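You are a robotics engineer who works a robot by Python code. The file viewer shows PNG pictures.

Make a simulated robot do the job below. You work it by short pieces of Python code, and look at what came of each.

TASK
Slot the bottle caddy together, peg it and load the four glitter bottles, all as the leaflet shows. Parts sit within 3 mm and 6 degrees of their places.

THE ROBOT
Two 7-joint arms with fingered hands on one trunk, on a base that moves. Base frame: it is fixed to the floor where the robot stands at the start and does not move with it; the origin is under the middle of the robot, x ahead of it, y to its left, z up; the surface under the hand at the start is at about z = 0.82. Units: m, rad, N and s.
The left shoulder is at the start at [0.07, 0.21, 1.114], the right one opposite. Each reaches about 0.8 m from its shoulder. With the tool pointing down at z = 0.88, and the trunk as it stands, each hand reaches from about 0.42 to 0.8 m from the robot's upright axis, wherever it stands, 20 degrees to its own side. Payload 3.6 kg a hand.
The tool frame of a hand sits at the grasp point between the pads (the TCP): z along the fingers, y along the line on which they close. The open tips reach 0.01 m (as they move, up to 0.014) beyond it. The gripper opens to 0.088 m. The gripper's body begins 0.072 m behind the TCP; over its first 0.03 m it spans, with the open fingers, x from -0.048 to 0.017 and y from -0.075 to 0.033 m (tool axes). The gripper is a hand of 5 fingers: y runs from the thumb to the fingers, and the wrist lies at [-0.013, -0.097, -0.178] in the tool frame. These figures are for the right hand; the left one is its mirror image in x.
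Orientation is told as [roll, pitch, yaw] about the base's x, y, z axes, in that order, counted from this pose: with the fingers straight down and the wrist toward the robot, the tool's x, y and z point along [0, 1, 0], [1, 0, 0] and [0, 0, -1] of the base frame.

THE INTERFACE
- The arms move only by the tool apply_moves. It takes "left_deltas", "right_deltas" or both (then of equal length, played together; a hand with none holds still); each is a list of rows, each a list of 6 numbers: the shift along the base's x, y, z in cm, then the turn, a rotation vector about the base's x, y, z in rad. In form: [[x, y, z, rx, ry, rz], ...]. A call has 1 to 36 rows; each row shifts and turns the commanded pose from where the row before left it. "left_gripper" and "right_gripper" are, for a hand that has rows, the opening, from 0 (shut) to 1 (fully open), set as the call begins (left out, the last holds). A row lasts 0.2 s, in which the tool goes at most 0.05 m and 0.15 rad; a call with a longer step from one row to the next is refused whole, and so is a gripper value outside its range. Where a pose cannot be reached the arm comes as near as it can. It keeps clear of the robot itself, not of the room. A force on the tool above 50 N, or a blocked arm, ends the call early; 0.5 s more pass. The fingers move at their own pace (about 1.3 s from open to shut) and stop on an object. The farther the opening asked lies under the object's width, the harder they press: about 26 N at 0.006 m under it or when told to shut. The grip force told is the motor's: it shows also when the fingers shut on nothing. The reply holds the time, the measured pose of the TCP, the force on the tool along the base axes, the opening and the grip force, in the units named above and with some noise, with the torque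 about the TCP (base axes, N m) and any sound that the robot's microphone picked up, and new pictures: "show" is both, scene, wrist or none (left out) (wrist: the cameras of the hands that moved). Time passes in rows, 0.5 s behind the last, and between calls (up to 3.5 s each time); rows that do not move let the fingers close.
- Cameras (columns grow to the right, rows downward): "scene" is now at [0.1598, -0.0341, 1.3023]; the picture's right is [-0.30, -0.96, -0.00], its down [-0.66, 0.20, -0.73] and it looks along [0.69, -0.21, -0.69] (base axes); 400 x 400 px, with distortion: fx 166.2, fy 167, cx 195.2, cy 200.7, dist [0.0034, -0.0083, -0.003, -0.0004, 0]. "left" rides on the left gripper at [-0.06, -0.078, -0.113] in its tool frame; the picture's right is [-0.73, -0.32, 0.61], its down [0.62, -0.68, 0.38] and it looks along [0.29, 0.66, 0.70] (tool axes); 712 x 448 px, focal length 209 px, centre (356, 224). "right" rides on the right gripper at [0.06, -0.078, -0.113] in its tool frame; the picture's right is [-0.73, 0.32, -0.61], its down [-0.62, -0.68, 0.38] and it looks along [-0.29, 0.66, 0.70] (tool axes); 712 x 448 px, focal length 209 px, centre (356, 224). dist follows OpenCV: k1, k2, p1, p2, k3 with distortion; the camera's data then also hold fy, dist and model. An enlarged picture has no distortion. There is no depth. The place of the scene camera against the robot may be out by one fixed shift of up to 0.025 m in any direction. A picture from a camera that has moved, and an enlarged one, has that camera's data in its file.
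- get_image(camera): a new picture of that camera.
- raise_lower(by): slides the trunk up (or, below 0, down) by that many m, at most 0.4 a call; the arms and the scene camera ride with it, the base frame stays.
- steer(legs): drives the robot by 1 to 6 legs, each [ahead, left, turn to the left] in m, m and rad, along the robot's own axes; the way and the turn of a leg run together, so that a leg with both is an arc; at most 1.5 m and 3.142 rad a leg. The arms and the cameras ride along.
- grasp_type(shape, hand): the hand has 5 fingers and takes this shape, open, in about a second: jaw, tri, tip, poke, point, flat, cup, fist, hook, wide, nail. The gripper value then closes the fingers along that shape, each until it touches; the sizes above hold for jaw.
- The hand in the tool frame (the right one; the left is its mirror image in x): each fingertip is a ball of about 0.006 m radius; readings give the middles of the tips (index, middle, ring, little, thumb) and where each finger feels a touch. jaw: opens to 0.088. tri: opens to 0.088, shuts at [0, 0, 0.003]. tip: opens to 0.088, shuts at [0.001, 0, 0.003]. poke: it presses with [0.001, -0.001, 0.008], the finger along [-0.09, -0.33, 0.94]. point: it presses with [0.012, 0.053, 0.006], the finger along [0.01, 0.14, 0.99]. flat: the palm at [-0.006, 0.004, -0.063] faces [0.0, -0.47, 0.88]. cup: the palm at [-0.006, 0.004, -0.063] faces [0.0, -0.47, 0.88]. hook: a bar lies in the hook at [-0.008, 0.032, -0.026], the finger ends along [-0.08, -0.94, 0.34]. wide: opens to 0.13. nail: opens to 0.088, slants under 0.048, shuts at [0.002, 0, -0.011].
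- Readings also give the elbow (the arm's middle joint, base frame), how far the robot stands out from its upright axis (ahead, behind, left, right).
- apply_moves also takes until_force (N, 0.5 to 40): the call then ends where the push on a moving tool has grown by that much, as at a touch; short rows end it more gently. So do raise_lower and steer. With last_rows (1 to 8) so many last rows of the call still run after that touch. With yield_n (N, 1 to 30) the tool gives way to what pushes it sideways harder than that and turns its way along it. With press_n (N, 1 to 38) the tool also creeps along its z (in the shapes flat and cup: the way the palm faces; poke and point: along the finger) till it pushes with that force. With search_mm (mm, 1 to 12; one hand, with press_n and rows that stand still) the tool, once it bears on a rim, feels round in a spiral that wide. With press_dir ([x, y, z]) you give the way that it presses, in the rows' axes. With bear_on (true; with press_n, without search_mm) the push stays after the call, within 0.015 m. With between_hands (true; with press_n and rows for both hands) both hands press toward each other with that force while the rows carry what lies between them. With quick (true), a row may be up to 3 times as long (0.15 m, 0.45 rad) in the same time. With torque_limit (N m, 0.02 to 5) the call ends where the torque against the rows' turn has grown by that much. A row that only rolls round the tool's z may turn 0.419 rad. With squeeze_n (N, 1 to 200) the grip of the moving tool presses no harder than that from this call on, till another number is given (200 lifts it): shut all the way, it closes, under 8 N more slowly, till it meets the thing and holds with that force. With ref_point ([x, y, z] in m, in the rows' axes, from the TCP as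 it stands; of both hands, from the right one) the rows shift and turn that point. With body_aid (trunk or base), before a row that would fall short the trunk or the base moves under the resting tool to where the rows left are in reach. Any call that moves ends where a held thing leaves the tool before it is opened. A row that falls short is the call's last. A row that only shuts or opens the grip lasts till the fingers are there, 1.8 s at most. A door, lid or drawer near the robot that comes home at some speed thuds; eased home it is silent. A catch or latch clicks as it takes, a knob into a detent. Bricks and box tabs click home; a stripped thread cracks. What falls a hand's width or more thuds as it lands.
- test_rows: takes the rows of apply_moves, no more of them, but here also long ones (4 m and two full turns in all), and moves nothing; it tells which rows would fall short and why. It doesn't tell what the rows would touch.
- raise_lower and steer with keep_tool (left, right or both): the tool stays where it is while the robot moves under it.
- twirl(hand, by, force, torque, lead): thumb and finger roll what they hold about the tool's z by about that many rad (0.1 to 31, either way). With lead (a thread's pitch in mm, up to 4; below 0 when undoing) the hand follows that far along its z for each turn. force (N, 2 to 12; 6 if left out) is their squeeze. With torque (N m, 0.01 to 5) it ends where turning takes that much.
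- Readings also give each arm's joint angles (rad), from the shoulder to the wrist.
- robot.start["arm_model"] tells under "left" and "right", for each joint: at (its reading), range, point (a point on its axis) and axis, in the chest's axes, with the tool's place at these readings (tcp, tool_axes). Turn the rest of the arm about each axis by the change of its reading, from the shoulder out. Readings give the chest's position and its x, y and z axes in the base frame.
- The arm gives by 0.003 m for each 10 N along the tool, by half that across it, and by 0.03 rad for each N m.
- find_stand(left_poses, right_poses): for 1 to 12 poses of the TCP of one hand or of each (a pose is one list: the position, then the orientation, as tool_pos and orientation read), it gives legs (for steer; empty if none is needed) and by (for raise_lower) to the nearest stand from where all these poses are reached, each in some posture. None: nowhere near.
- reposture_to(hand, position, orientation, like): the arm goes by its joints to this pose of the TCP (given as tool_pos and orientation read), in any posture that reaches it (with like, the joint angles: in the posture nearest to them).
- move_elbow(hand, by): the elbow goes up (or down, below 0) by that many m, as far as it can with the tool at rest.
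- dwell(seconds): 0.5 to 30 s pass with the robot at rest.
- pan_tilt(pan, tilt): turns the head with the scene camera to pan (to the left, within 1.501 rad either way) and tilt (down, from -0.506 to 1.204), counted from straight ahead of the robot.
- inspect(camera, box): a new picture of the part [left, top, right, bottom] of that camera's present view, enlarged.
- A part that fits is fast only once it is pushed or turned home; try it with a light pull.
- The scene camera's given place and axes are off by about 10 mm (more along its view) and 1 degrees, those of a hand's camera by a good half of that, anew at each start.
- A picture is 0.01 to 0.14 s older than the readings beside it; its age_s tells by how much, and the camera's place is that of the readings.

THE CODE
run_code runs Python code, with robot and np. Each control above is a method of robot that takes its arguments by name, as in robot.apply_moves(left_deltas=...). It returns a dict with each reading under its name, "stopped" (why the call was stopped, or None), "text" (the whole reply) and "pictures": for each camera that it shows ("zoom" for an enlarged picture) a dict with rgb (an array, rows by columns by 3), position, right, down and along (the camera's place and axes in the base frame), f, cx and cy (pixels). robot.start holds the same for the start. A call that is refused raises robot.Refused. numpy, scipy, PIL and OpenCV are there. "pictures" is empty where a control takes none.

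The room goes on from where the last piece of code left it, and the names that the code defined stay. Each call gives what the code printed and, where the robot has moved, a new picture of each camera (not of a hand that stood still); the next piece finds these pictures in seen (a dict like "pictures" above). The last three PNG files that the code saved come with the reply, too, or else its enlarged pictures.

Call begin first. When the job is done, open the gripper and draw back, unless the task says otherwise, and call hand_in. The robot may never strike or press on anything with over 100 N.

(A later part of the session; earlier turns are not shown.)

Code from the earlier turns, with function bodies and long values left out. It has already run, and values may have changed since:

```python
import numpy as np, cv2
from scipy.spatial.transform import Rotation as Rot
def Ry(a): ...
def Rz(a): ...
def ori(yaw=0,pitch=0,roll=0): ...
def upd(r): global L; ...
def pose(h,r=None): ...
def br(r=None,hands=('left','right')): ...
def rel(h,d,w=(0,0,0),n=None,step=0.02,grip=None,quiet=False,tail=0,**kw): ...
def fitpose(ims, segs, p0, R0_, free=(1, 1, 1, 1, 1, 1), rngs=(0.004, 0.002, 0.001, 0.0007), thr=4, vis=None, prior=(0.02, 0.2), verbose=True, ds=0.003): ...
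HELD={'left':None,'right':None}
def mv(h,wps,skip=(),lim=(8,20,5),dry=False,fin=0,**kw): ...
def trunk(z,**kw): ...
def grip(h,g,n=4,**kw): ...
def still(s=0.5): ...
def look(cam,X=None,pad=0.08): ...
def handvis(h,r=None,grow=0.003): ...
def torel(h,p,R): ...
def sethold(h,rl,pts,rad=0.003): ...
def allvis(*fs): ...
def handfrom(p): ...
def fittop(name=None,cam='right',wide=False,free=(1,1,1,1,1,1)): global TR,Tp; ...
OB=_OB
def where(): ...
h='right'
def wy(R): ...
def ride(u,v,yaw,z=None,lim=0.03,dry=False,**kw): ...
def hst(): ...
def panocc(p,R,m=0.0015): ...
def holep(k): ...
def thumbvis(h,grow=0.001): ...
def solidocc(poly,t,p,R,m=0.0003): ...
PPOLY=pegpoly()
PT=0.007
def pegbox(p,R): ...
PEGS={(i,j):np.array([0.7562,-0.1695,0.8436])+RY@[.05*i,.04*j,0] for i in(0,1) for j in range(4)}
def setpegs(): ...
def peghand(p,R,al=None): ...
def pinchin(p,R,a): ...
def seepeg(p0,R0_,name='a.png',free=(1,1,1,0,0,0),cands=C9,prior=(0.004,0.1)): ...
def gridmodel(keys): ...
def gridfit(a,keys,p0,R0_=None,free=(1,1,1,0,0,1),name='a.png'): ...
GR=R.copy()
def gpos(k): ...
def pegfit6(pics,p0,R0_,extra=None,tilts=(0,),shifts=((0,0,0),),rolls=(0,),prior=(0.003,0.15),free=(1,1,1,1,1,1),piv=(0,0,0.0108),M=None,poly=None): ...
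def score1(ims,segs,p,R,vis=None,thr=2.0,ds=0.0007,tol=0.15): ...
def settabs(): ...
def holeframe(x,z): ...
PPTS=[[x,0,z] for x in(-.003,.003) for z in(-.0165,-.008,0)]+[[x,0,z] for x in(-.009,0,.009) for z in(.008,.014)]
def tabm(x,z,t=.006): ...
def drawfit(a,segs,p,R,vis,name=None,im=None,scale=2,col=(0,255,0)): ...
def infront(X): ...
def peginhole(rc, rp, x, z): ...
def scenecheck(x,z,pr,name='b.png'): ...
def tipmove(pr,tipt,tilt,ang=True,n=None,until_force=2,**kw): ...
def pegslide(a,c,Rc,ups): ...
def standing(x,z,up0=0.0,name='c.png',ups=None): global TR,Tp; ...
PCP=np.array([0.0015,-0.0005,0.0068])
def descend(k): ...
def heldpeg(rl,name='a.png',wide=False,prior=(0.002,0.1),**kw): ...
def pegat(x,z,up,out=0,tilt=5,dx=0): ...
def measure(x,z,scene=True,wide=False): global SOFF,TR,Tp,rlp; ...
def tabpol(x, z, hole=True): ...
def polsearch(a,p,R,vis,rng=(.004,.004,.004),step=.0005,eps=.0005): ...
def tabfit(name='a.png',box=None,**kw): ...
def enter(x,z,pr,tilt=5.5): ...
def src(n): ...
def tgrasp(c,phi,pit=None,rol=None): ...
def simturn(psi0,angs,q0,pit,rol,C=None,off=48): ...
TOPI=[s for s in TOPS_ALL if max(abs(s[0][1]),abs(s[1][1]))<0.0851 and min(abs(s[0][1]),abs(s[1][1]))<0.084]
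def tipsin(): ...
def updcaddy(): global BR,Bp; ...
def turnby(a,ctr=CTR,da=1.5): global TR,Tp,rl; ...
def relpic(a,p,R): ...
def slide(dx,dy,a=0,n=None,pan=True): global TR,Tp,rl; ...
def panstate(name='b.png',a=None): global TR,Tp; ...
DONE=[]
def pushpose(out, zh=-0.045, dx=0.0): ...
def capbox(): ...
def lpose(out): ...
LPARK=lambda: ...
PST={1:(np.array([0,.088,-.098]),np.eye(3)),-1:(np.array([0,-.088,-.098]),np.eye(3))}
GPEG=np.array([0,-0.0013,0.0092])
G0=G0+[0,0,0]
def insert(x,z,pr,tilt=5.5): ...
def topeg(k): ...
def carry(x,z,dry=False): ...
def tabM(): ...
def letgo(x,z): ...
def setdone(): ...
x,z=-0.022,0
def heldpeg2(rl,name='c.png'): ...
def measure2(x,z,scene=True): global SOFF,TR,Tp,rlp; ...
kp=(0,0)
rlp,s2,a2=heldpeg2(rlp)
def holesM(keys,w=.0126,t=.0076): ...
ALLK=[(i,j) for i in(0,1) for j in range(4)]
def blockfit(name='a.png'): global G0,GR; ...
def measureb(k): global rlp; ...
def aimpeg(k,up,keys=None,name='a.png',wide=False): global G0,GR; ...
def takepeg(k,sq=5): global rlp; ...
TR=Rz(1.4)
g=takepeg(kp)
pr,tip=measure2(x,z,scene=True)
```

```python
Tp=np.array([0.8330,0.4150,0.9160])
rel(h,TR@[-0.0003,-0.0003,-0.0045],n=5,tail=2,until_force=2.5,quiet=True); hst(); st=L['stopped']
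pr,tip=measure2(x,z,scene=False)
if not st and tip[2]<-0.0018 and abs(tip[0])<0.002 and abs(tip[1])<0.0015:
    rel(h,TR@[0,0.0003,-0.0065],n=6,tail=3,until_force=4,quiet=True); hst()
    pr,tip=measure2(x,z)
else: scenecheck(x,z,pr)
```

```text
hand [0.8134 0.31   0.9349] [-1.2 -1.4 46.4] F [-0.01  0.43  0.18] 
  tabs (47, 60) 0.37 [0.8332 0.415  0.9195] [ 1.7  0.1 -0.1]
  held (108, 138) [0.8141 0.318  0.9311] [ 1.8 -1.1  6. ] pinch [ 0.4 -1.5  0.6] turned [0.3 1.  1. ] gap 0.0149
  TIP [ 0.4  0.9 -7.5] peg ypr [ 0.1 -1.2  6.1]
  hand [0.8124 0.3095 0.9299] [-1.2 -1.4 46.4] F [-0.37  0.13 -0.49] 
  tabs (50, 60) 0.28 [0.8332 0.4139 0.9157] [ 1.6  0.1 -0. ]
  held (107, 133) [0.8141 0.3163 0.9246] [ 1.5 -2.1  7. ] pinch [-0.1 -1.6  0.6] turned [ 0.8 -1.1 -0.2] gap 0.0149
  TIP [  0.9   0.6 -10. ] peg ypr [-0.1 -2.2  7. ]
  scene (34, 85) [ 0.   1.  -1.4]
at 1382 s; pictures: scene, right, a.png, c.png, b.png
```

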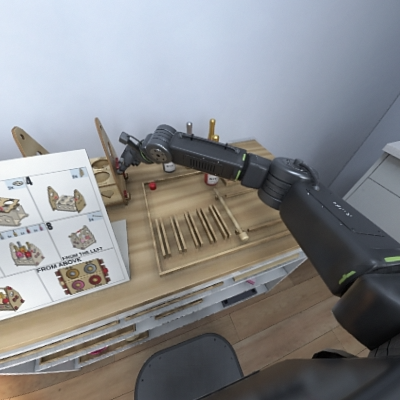

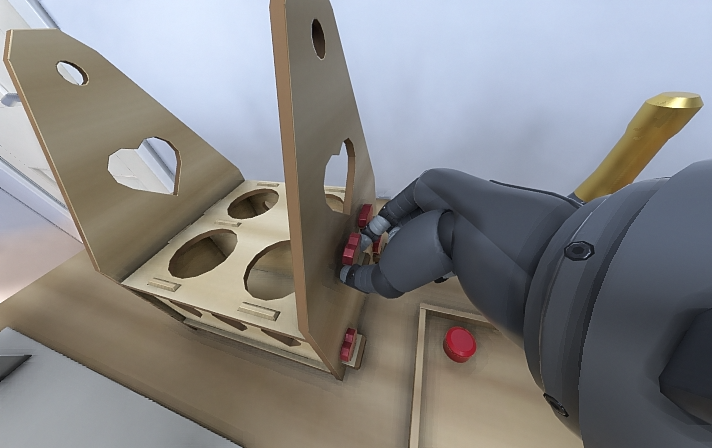

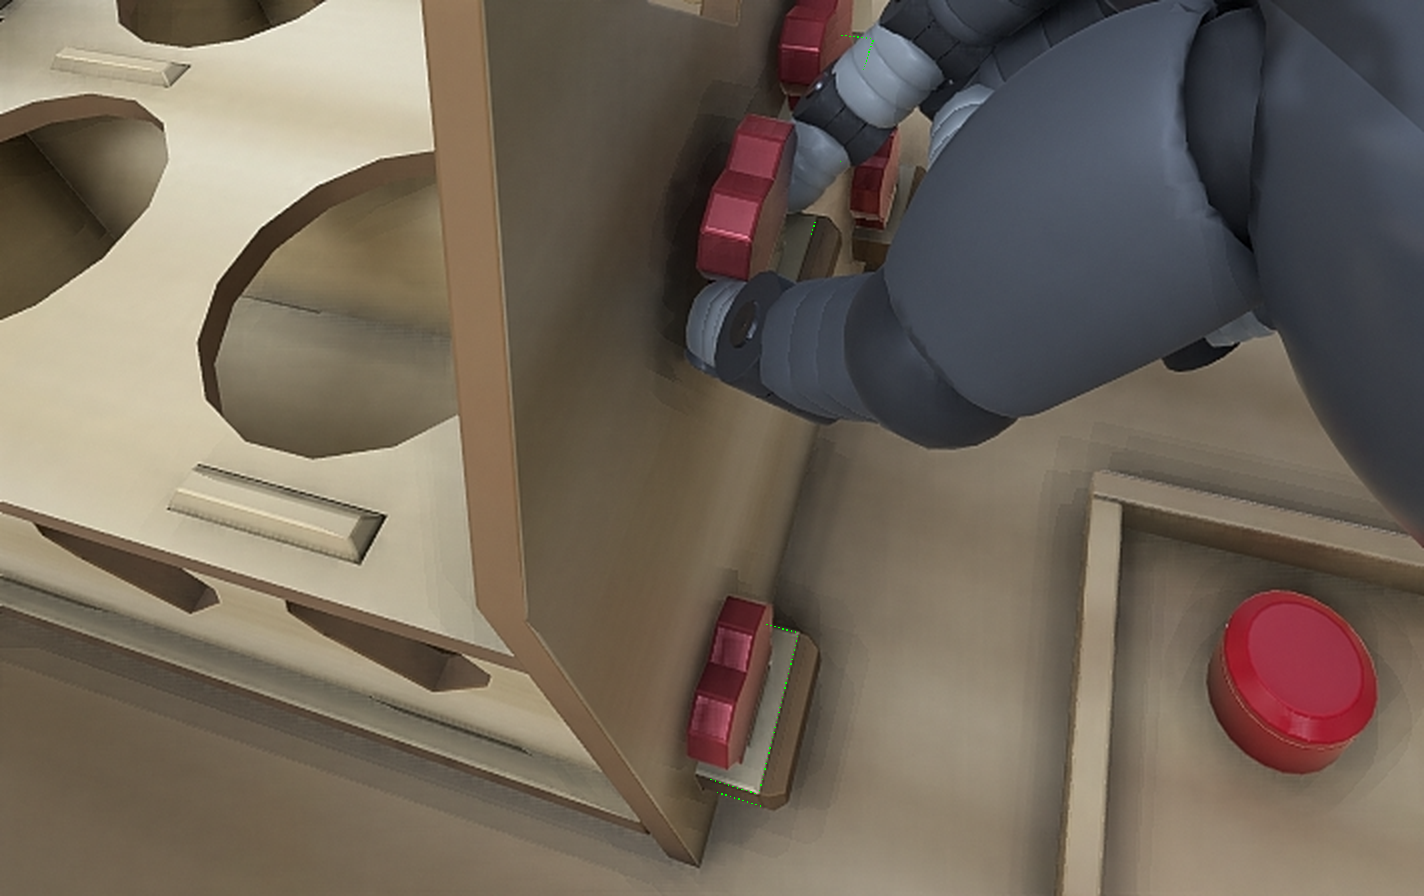

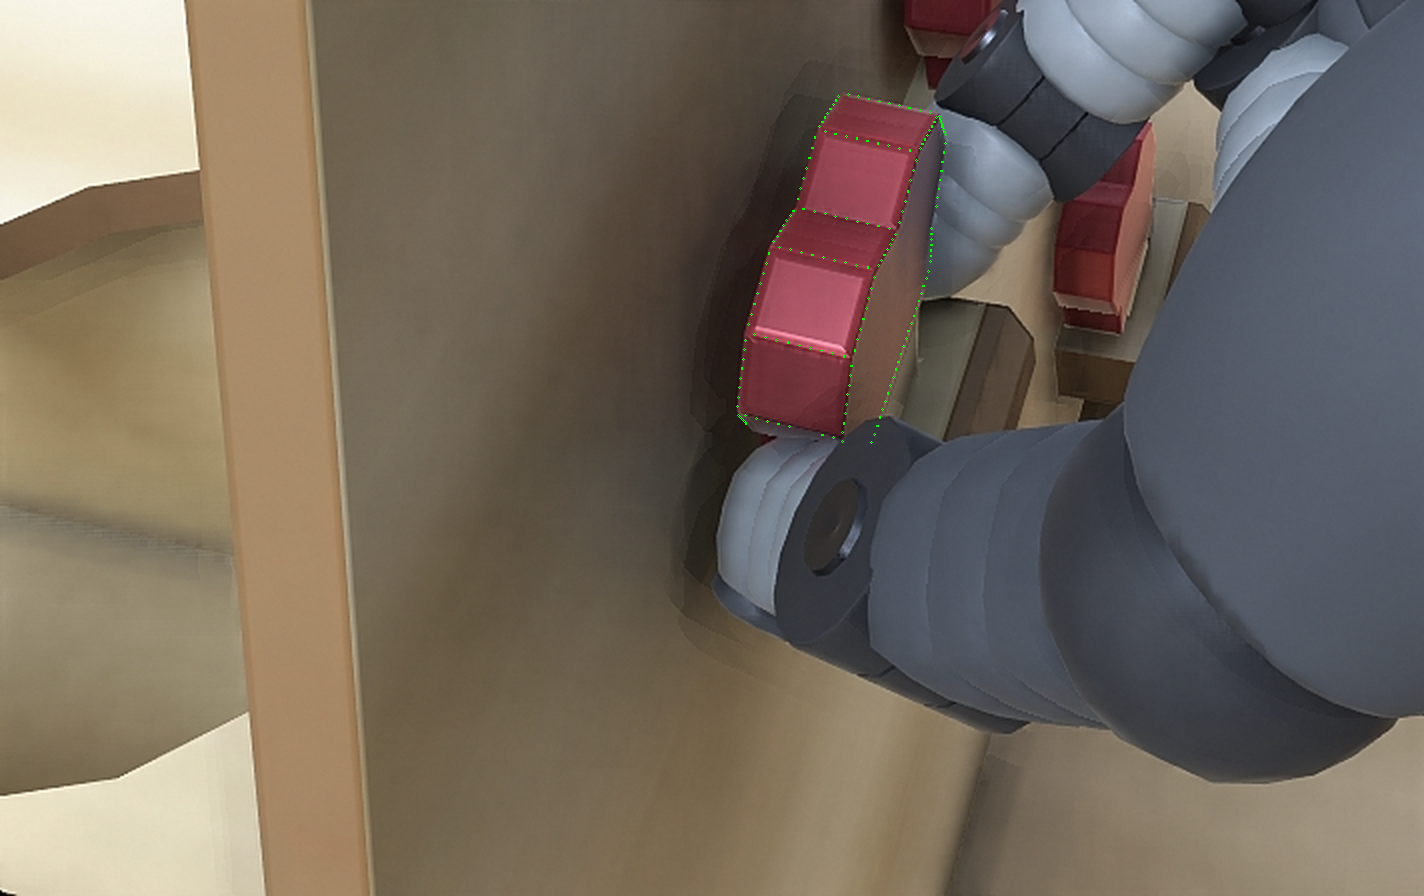

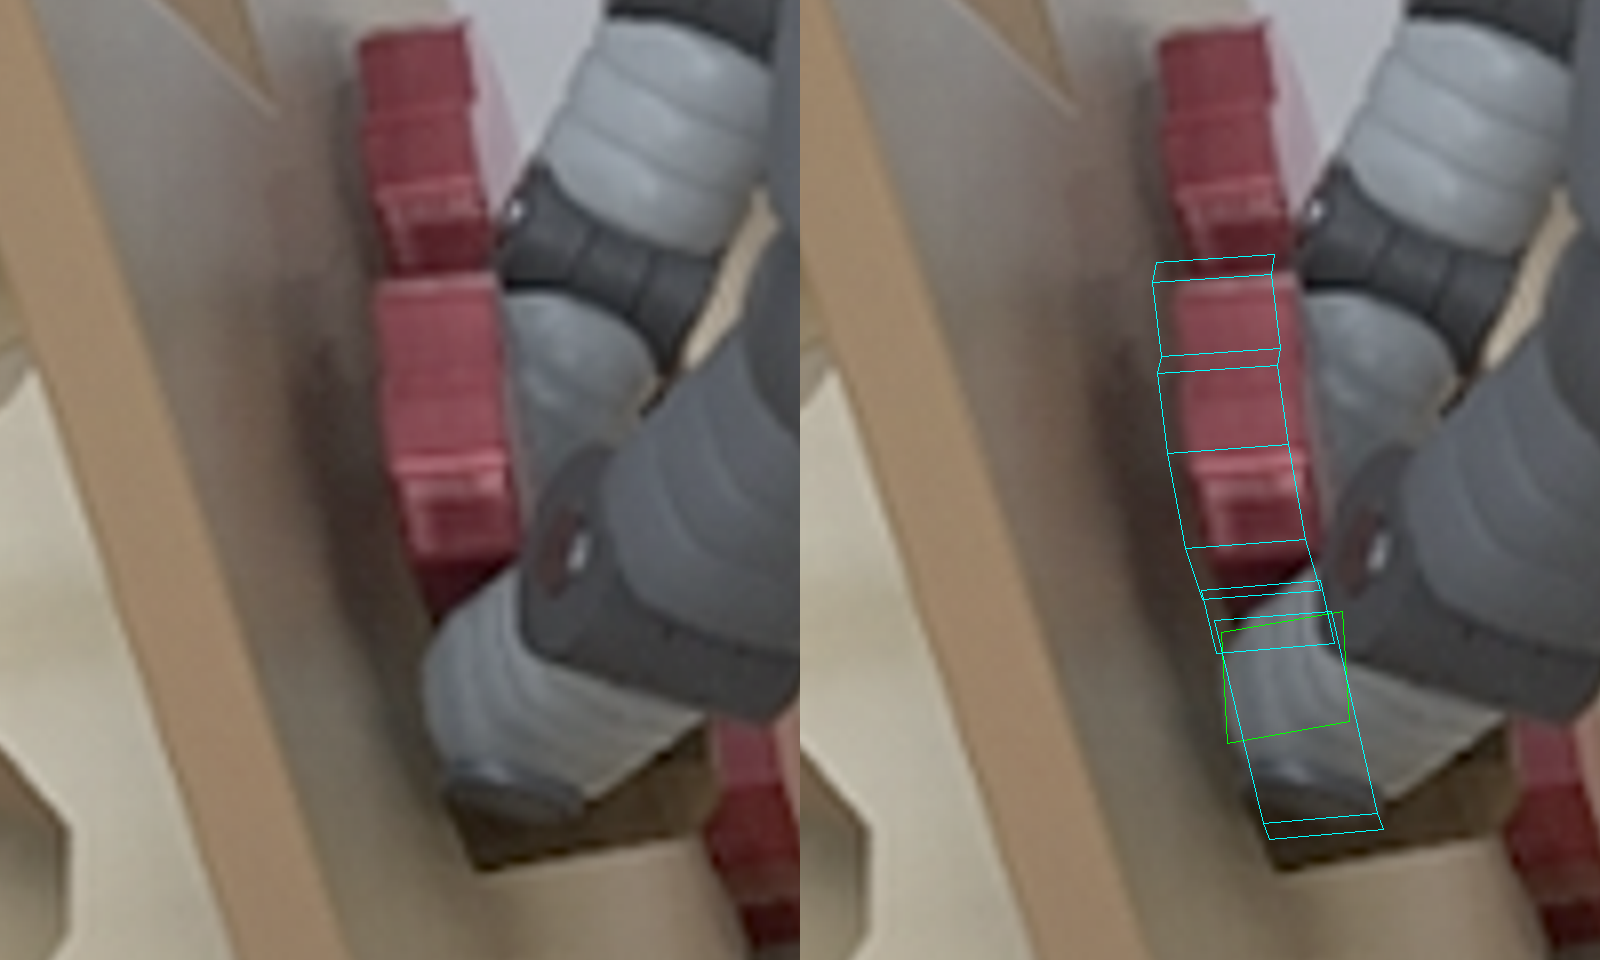

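```python
def letgo(x,z,g=0.36):
    grip(h,g,n=4,quiet=True); HELD[h]=None; hst()
    rel(h,TR@[0,-0.009,0.006],n=3,until_force=2,quiet=True); hst()
    rel(h,TR@[-0.004,-0.022,0.022],n=3,tail=3,until_force=2,quiet=True); hst()
    DONE.append((x,z)); setdone()
    pr=standing(x,z,0.002,ups=np.arange(0,.0101,.002)); scenecheck(x,z,pr); return pr
pr=letgo(x,z,0.34)
```

```text
hand [0.8126 0.3093 0.9298] [-1.2 -1.4 46.2] F [0.11 0.02 0.17] 
  hand [0.8139 0.3009 0.9337] [-1.2 -1.4 46.2] F [-0.27 -0.12 -0.7 ] 
  hand [0.81   0.2786 0.9554] [-1.2 -1.4 46.2] F [-0.29  0.24  0.  ] 
  tabs (155, 164) 0.37 [0.8339 0.4155 0.9161] [ 1.5  0.  -0.2]
  standing (109, 157) [ 0.1 -0.8  0.7] [-0.4 -1.2  1. ]
Traceback (most recent call last):
  File "code278", line 7, in <module>
    pr=letgo(x,z,0.34)
  File "code278", line 6, in letgo
    pr=standing(x,z,0.002,ups=np.arange(0,.0101,.002)); scenecheck(x,z,pr); return pr
                                                        ~~~~~~~~~~^^^^^^^^
  File "code201", line 26, in scenecheck
    p,R=fitpose([b],M,Tp+SOFF+d,TR,thr=2.5,verbose=False,ds=0.001,rngs=(.002,.001,.0008),free=(0,1,1,0,0,0)); s=score1([b],M,p,R,None,ds=0.001,tol=0.35)
        ~~~~~~~^^^^^^^^^^^^^^^^^^^^^^^^^^^^^^^^^^^^^^^^^^^^^^^^^^^^^^^^^^^^^^^^^^^^^^^^^^^^^^^^^^^^^^^^^^^^^
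ValueError: matmul: Input operand 1 has a mismatch in its core dimension 0, with gufunc signature (n?,k),(k,m?)->(n?,m?) (size 3 is different from 0)
at 1387 s; pictures: scene, right, a.png, c.png
```

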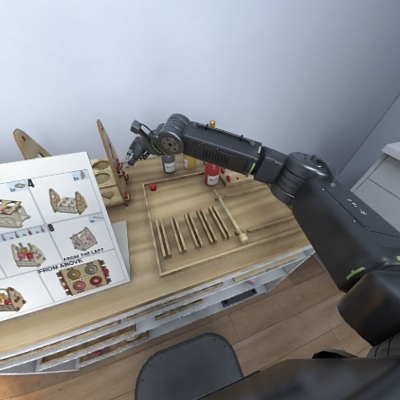

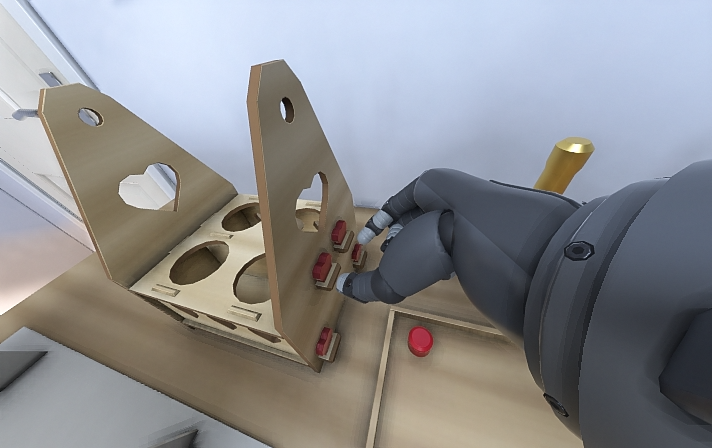

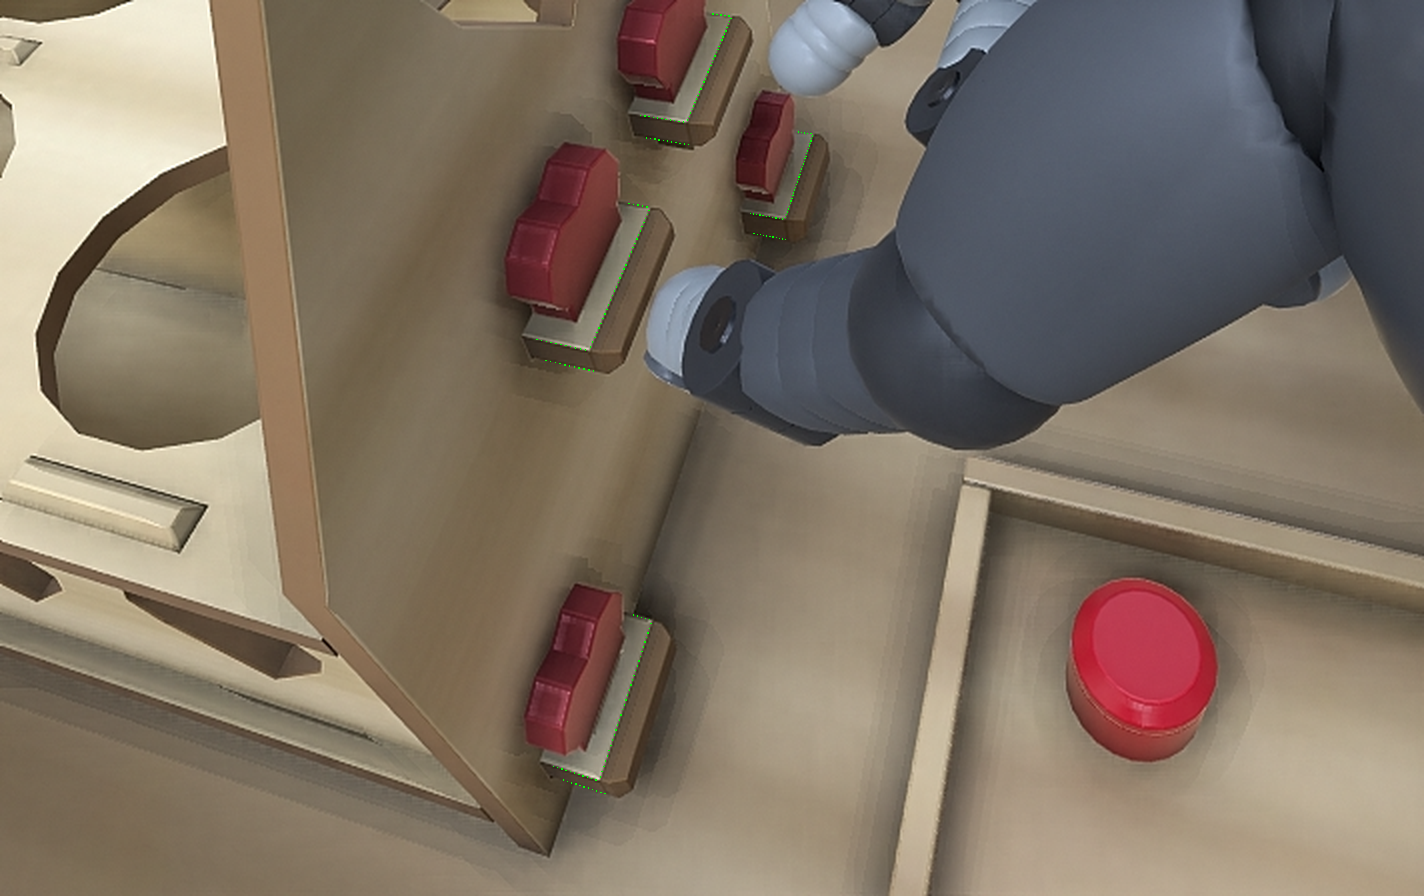

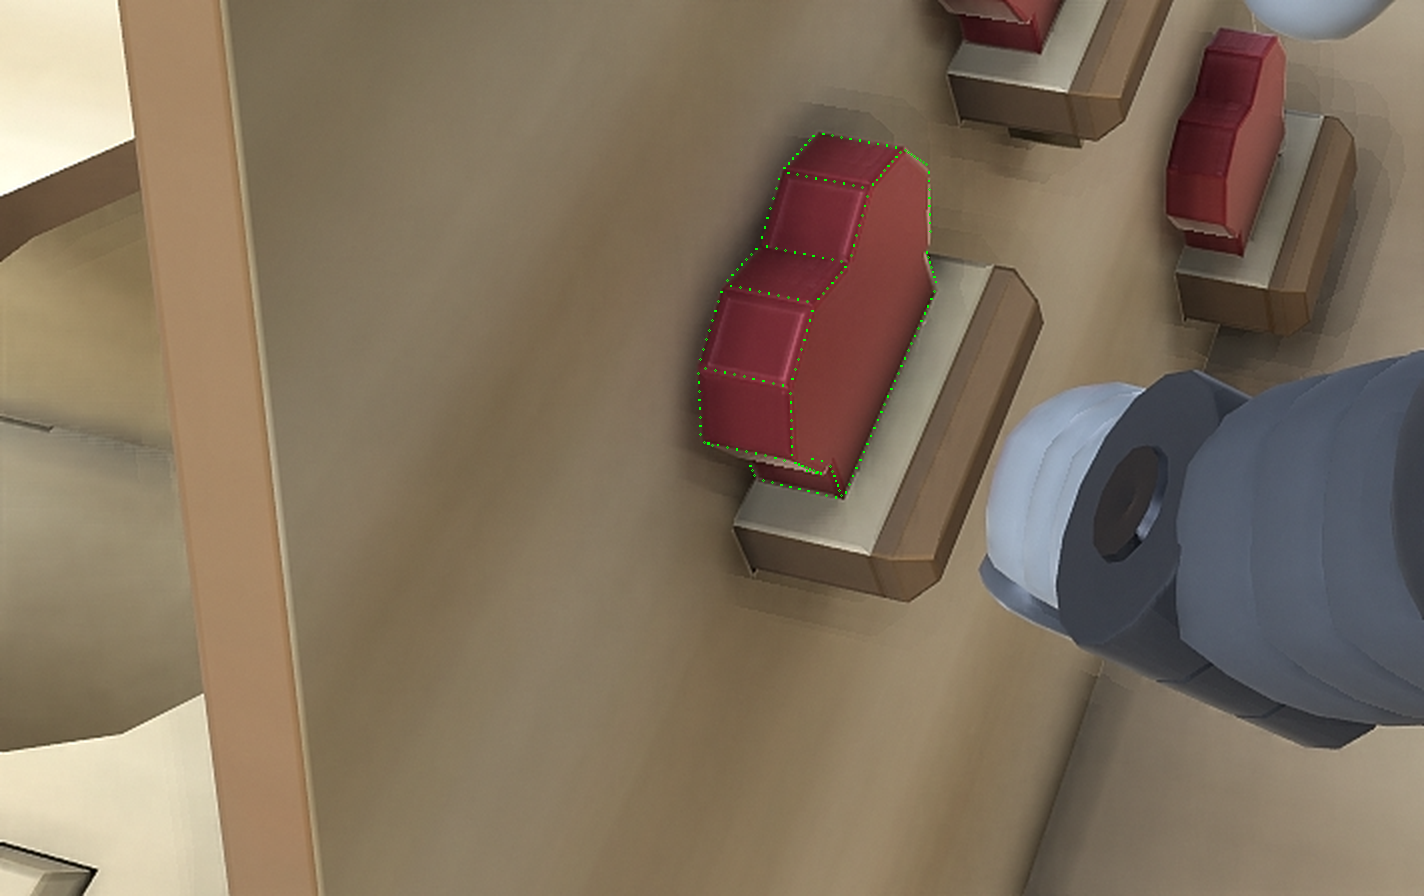

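```python
import linecache,re
ids=sorted(int(k[4:]) for k in linecache.cache if re.fullmatch(r'code\d+',k))
p0,R0_=pose(h)
mv(h,[(p0+[-0.02,-0.04,0.07],R0_),(np.array([0.70,0.18,1.10]),ori(20,0,20)),(np.array([0.68,0.15,1.16]),ori(30,0,0))],step=0.03)
br(None,'left')
```

```text
check {'hand': (34, 'ER', 39), 'arm': (108, 'red'), 'held': (999,), 'margin': 0.02, 'err': 0.0002, 'q': array([ 2.13,  0.67, -1.48,  1.63,  1.74, -1.39,  0.51])} 
t=1389.7 stop=None baseT=(0.165,0.253,-0.6) chest_z=1.0769
 right: p=[0.6816 0.1493 1.1602] ypr=[30.  -0.  -0.2] F=[0.5 0.4 0. ] M=[-0.    0.01 -0.02] gap=0.0285 gf=0.1 el=[ 0.443 -0.13   1.224] q=[ 2.18  0.67 -1.56  1.63  1.78 -1.35  0.49]
  | stops so far: 1
  arm clear (292, 'tray')
t=1389.7 stop=None baseT=(0.165,0.253,-0.6) chest_z=1.0769
 left: p=[0.6677 0.6475 1.3126] ypr=[ -0.9 -50.2  15.3] F=[ 1.4 -0.5  0.6] M=[0.04 0.01 0.  ] gap=0.0141 gf=0.1 el=[0.298 0.753 1.16 ] q=[ 2.59  1.34 -1.73  1.93  1.01 -1.14  0.63]
  | stops so far: 1
at 1390 s; pictures: scene, right
```

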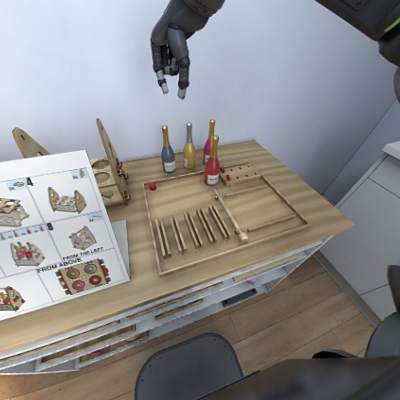

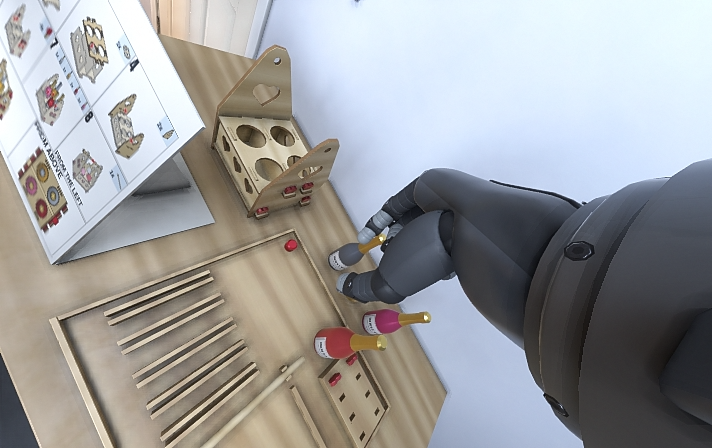

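```python
trunk(1.32); ride(0.142,0.40,42,1.32)
upd(robot.grasp_type(shape='tri',hand=h)); print(where())
PIT,ROL=10,-15; SK=('caddy',); updcaddy(); psi=wy(TR)[0]
pg,Rg=tgrasp(Tp,psi+48)
mv(h,[(pg+[-0.03,-0.03,0.29],Rg),(pg+[0,0,0.20],Rg)],grip=0.72); still(0.5)
a=look(h); 
try:
    Tp0=Tp.copy()
    p,R=fitpose([a],TOPI,Tp,TR,vis=allvis(handvis(h),panocc(Tp+TR@PST[1][0],TR),panocc(Tp+TR@PST[-1][0],TR)),verbose=False,ds=0.002,rngs=(.008,.004,.002,.001),free=(1,1,1,0,0,1))
    print(p,wy(R)); Tp,TR=p,Rz(wy(R)[0]); o=panstate('b.png',a)
except Exception as e: print(e)
print(Tp,wy(TR))
```

```text
ride ((0.12, 'leaf'), ('z', 't', 'r'))
t=1397.5 stop=None baseT=(0.143,0.401,42.5) chest_z=1.3183
 right: p=[0.5922 0.6734 1.4042] ypr=[73.  -0.2 -0.1] F=[-0.4  0.1 -1. ] M=[-0.02 -0.02  0.01] gap=0.0285 gf=0.0 el=[0.607 0.305 1.467] q=[ 2.2   0.67 -1.57  1.62  1.79 -1.35  0.49]
  | stops so far: 1
(np.float64(0.14329495977278855), np.float64(0.4008700593754975), np.float64(42.456172619194))
check {'hand': (48, 'EL', 22), 'arm': (196, 'leaf'), 'held': (999,), 'margin': 0.02, 'err': 0.0002, 'q': array([ 1.88,  1.32, -1.98,  1.71,  1.26, -1.05,  0.26])} 
t=1403.5 stop=None baseT=(0.143,0.401,42.5) chest_z=1.3176
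 right: p=[0.8346 0.4175 1.1122] ypr=[ 49.4  10.1 -14.8] F=[0.3 0.3 0.1] M=[-0.02  0.02 -0.02] gap=0.0659 gf=0.1 el=[0.609 0.146 1.348] q=[ 2.02  1.3  -2.16  1.7   1.3  -1.    0.27]
  | stops so far: 1
  arm clear (199, 'ER')
[0.8332 0.4104 0.9151] [1.26 0.   0.  ]
  panel 1 (147, 301) out mm: lower [-0.5 -1.9] upper [2.1 1.6] xz [ 0.3 -1. ]
  panel -1 (129, 301) out mm: lower [1. 1.] upper [1.3 1.3] xz [-0.4 -0.3]
[0.8332 0.4104 0.9152] [1.27 0.15 0.06]
at 1404 s; pictures: scene, right, left, b.png
```

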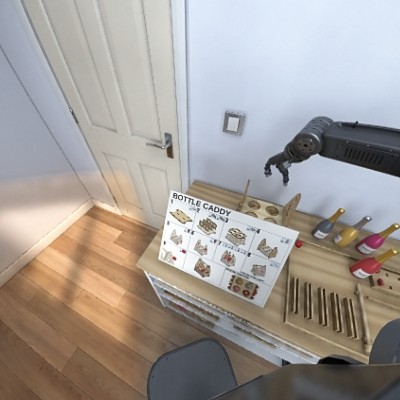

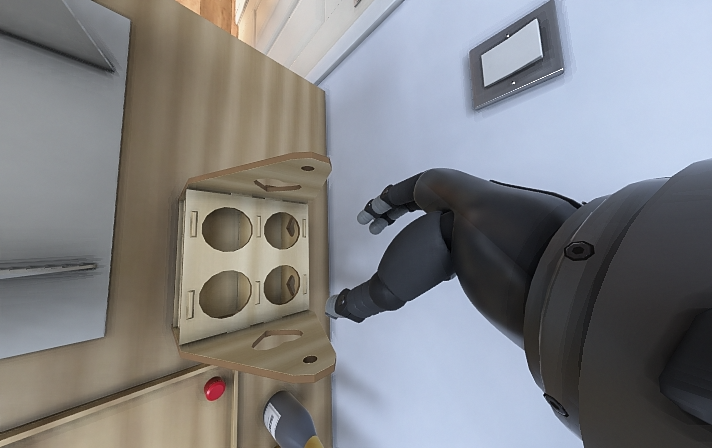

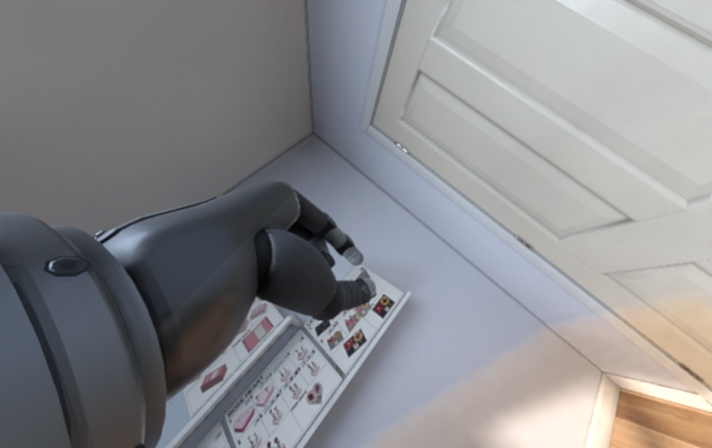

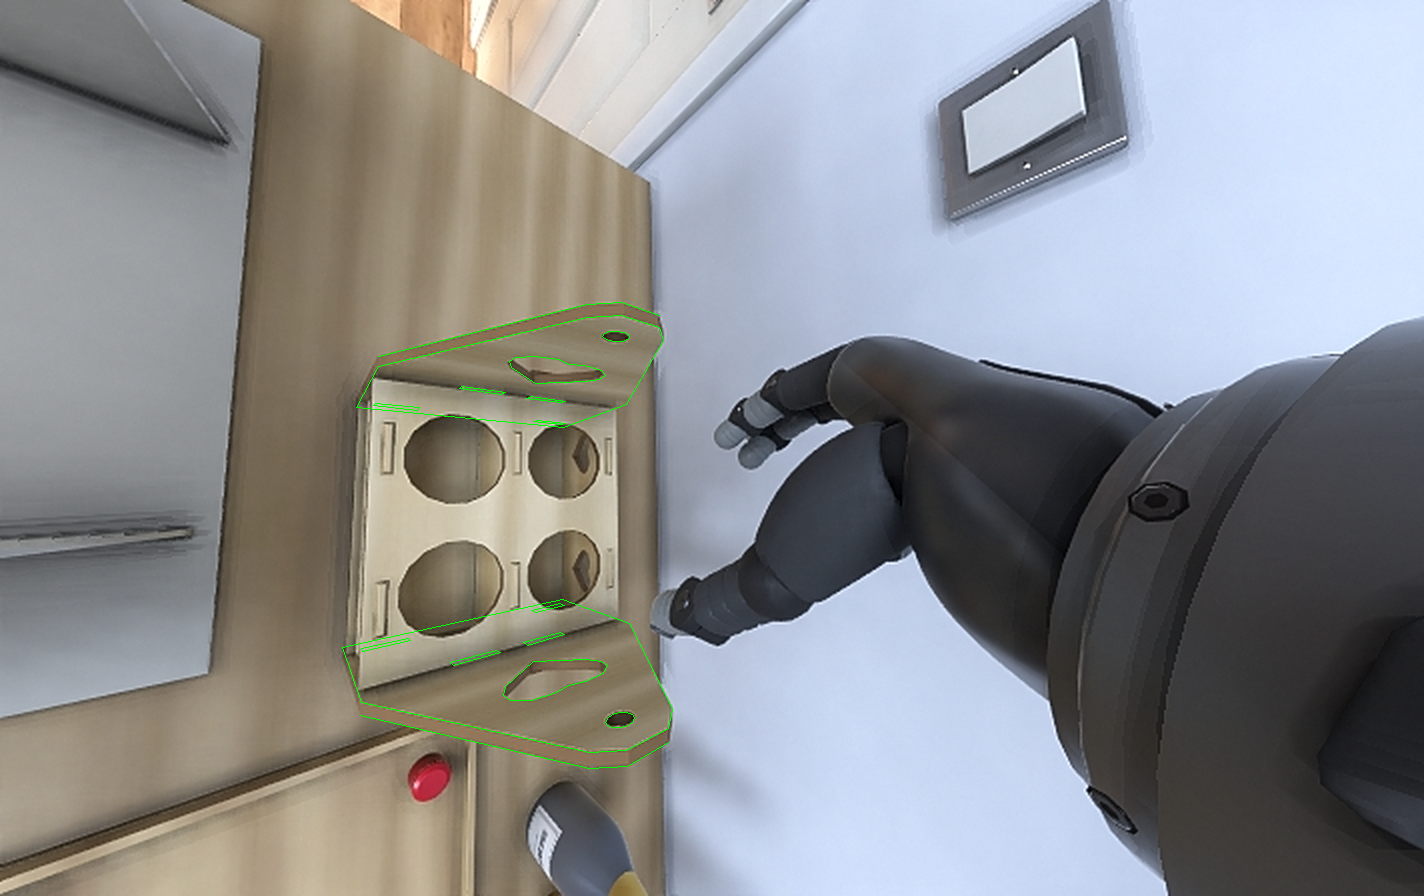

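```python
updcaddy()
for n in [n for n in OB if n.startswith(('tab0','tab1','tab2','tab3','pin')) and n!='pink']: OB.pop(n)
pg,Rg=tgrasp(Tp,wy(TR)[0]+48); mv(h,(pg+[0,0,0.05],Rg),step=0.02,until_force=3,skip=SK); still(0.5)
o=panstate('b.png'); updcaddy()
pg,Rg=tgrasp(Tp,wy(TR)[0]+48); mv(h,[(pg+[0,0,0.025],Rg),(pg,Rg)],step=0.007,until_force=2.5,skip=SK); still(0.5)
rl,s=fittop('a.png'); print(tipsin())
```

```text
check {'hand': (28, 'EL', 21), 'arm': (64, 'ER'), 'held': (999,), 'margin': 0.29, 'err': 0.0002, 'q': array([ 1.69,  1.18, -2.27,  1.57,  1.06, -0.63,  0.54])} 
t=1410.5 stop=None baseT=(0.143,0.401,42.5) chest_z=1.3122
 right: p=[0.8307 0.4119 0.9623] ypr=[ 49.4  10.1 -14.8] F=[-0.3  0.3  0.1] M=[0.01 0.   0.02] gap=0.0659 gf=0.0 el=[0.625 0.176 1.305] q=[ 1.63  1.2  -2.18  1.58  1.06 -0.66  0.5 ]
  | stops so far: 1
  arm clear (63, 'ER')
  panel 1 (227, 333) out mm: lower [-0.2 -0. ] upper [2.1 2.2] xz [-0.3  0.4]
  panel -1 (135, 295) out mm: lower [1.2 1.7] upper [1.2 1.4] xz [-0.3  0.1]
check {'hand': (30, 'EL', 21), 'arm': (46, 'ER'), 'held': (999,), 'margin': 0.38, 'err': 0.0002, 'q': array([ 1.5 ,  1.12, -2.19,  1.47,  0.99, -0.54,  0.6 ])} 
t=1413.5 stop=None baseT=(0.143,0.401,42.5) chest_z=1.3077
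 right: p=[0.8336 0.4151 0.9124] ypr=[ 49.3   9.8 -15.4] F=[0.3 0.  0.6] M=[-0.01 -0.   -0.02] gap=0.0659 gf=0.0 el=[0.63  0.195 1.281] q=[ 1.49  1.13 -2.16  1.48  0.97 -0.56  0.6 ]
  | stops so far: 1
  arm clear (46, 'ER')
 top (120, 120) [0.8333 0.4107 0.9148] [ 1.4 -0.1 -0. ] [-2.7 -2.8 -2.7]
[[19.0, 33.2, -20.2], [29.3, 24.0, -15.6], [-25.8, -26.3, -3.9]]
at 1414 s; pictures: scene, right, b.png, a.png
```

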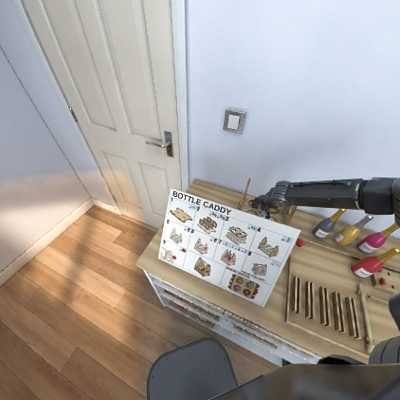

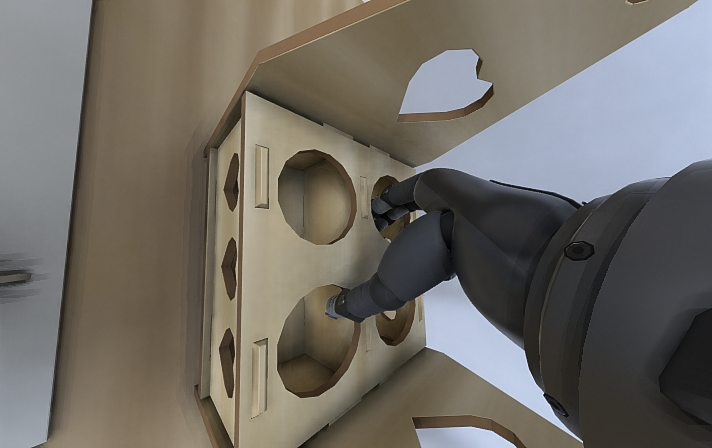

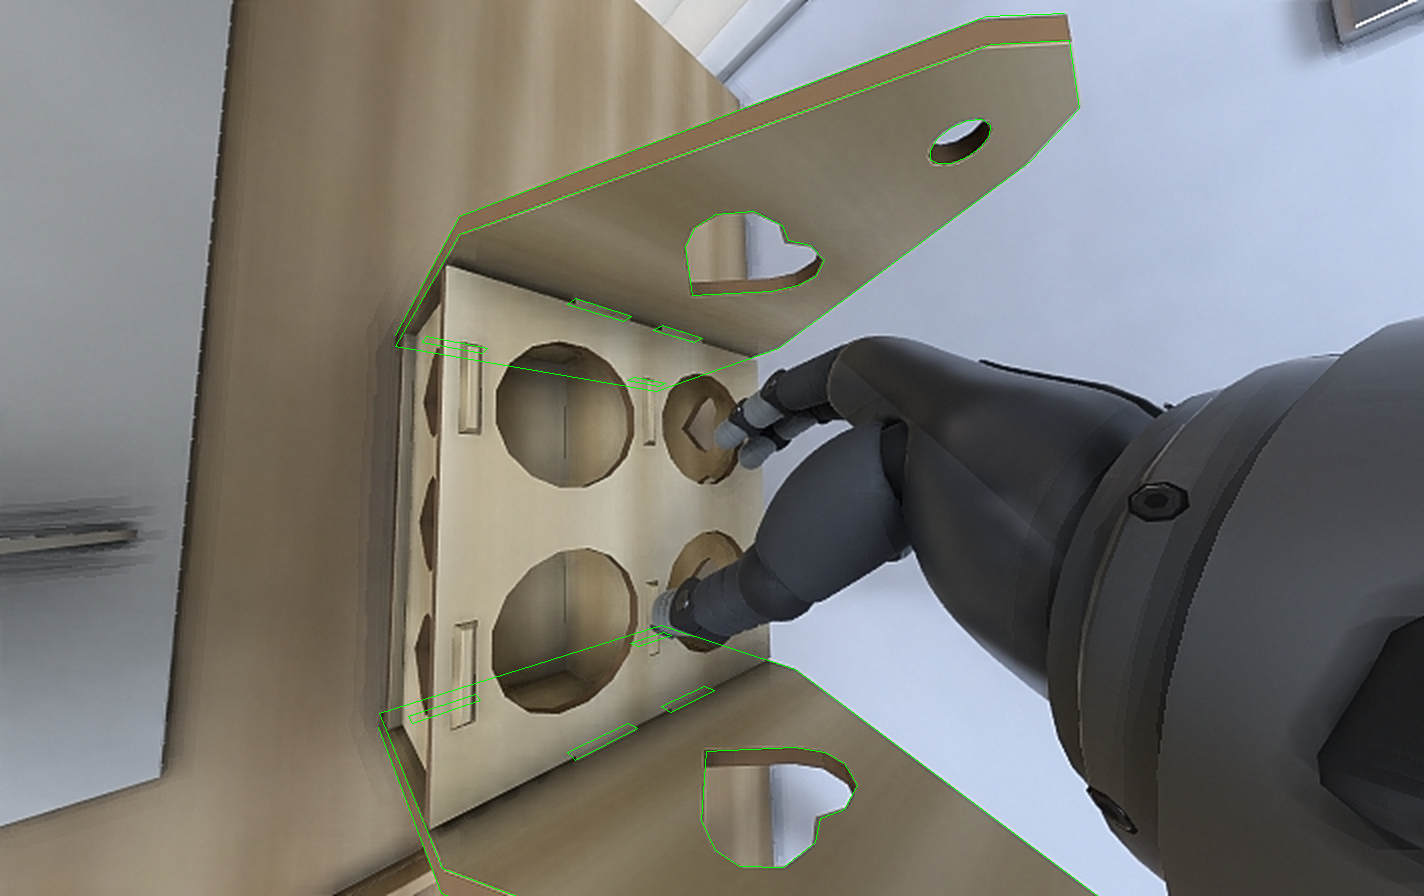

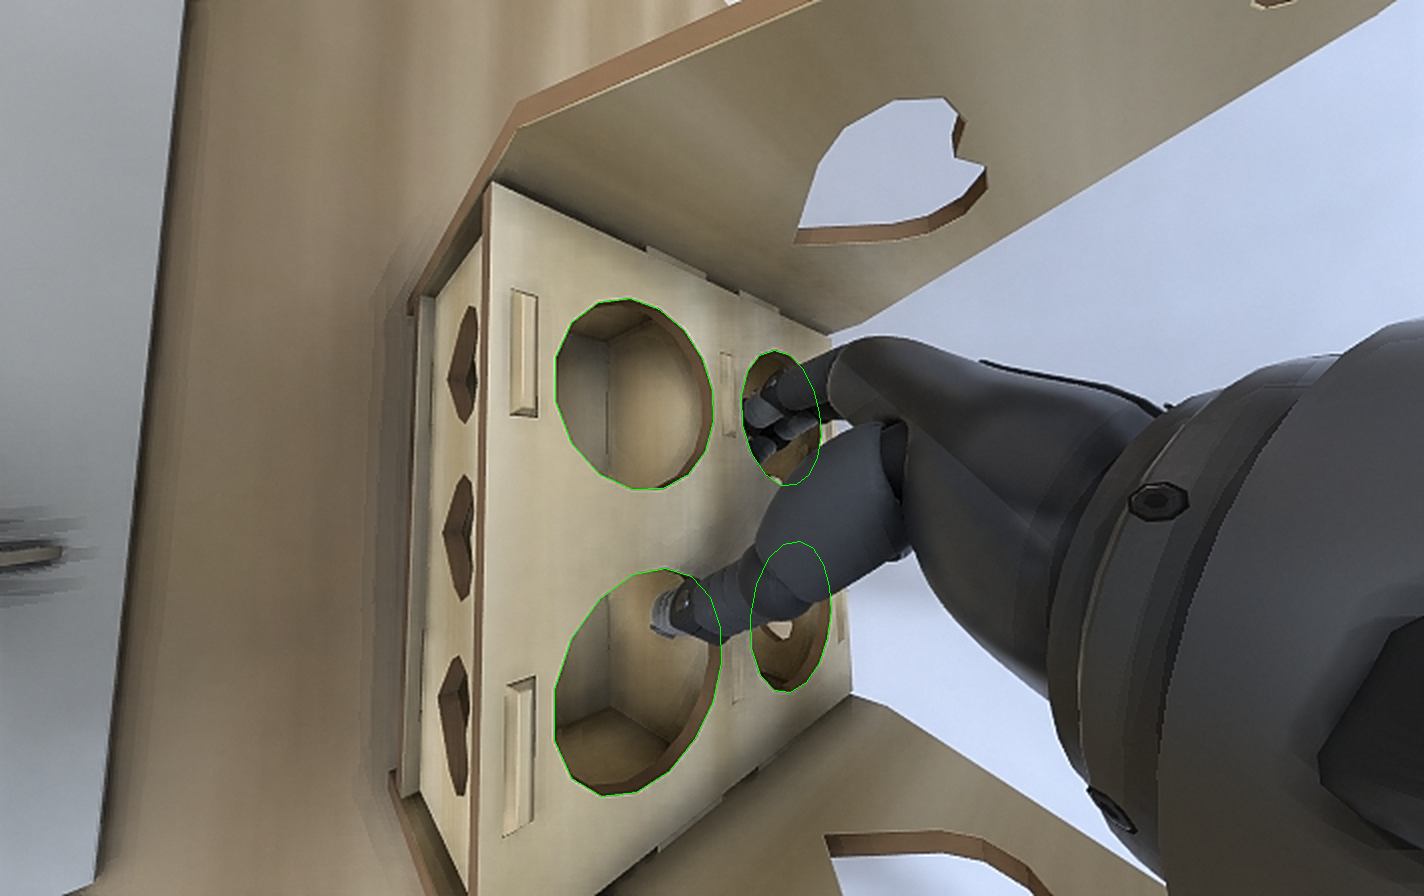

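```python
grip(h,0.40,n=8,squeeze_n=7,quiet=True); hst(); print(L[h+'_touch']); rl,s=fittop(); print(tipsin())
ZH=pose(h)[0][2]
def turnto(a,ctr,mx=0.005):
    d=np.r_[np.clip(np.array(ctr)-Tp[:2],-mx,mx),0]; dl=Rz(-(wy(TR)[0]+a/2))@d
    return slide(dl[0],dl[1],a)
o=turnto(15,(0.839,0.417))
if np.abs(o[1]).max()<0.007: o=turnto(20,(0.839,0.417))
```

```text
hand [0.8334 0.4148 0.9119] [ 49.3   9.9 -15.4] F [-0.51 -1.02  0.03] 
[[0.0095, 0.0267, -0.0099], [-0.0081, 0.0239, -0.0042], None, None, [0.0008, -0.0265, 0.0018]]
 top (131, 133) [0.834  0.4113 0.915 ] [ 1.4 -0.1  0. ] [-2.8 -1.8 -3.5]
[[9.9, 23.7, -17.8], [17.6, 11.3, -13.0], [-22.0, -21.4, -4.9]]
 top (135, 137) [0.8379 0.4166 0.9161] [15.1 -0.1 -0.1] [-3.  -1.2 -3.7]
   F [-0.7 -0.5 -0.1] M [-0.07  0.   -0.13] hand yaw 63.8 arm (44, 'ER') [ 1.48  1.14 -2.15  1.43  1.23 -0.44  0.13] 
  panel 1 (186, 316) out mm: lower [2.1 1.4] upper [3.1 2.8] xz [ 0.4 -0.6]
  panel -1 (71, 249) out mm: lower [1.7 2.5] upper [1.6 1.8] xz [ 0.3 -1.2]
 top (136, 138) [0.8378 0.4174 0.9172] [35.9 -0.  -0.1] [-2.2 -0.6 -3.4]
   F [ 0.6 -0.5 -2.6] M [-0.07  0.01 -0.08] hand yaw 83.8 arm (45, 'ER') [ 1.4   1.16 -2.04  1.35  1.78 -0.42 -0.77] 
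  panel 1 (179, 316) out mm: lower [2.7 1.7] upper [3.3 2.9] xz [ 0.5 -0.8]
  panel -1 (82, 248) out mm: lower [3.8 3.2] upper [2.9 2.6] xz [ 0.6 -1.4]
at 1423 s; pictures: scene, right, a.png, b.png
```

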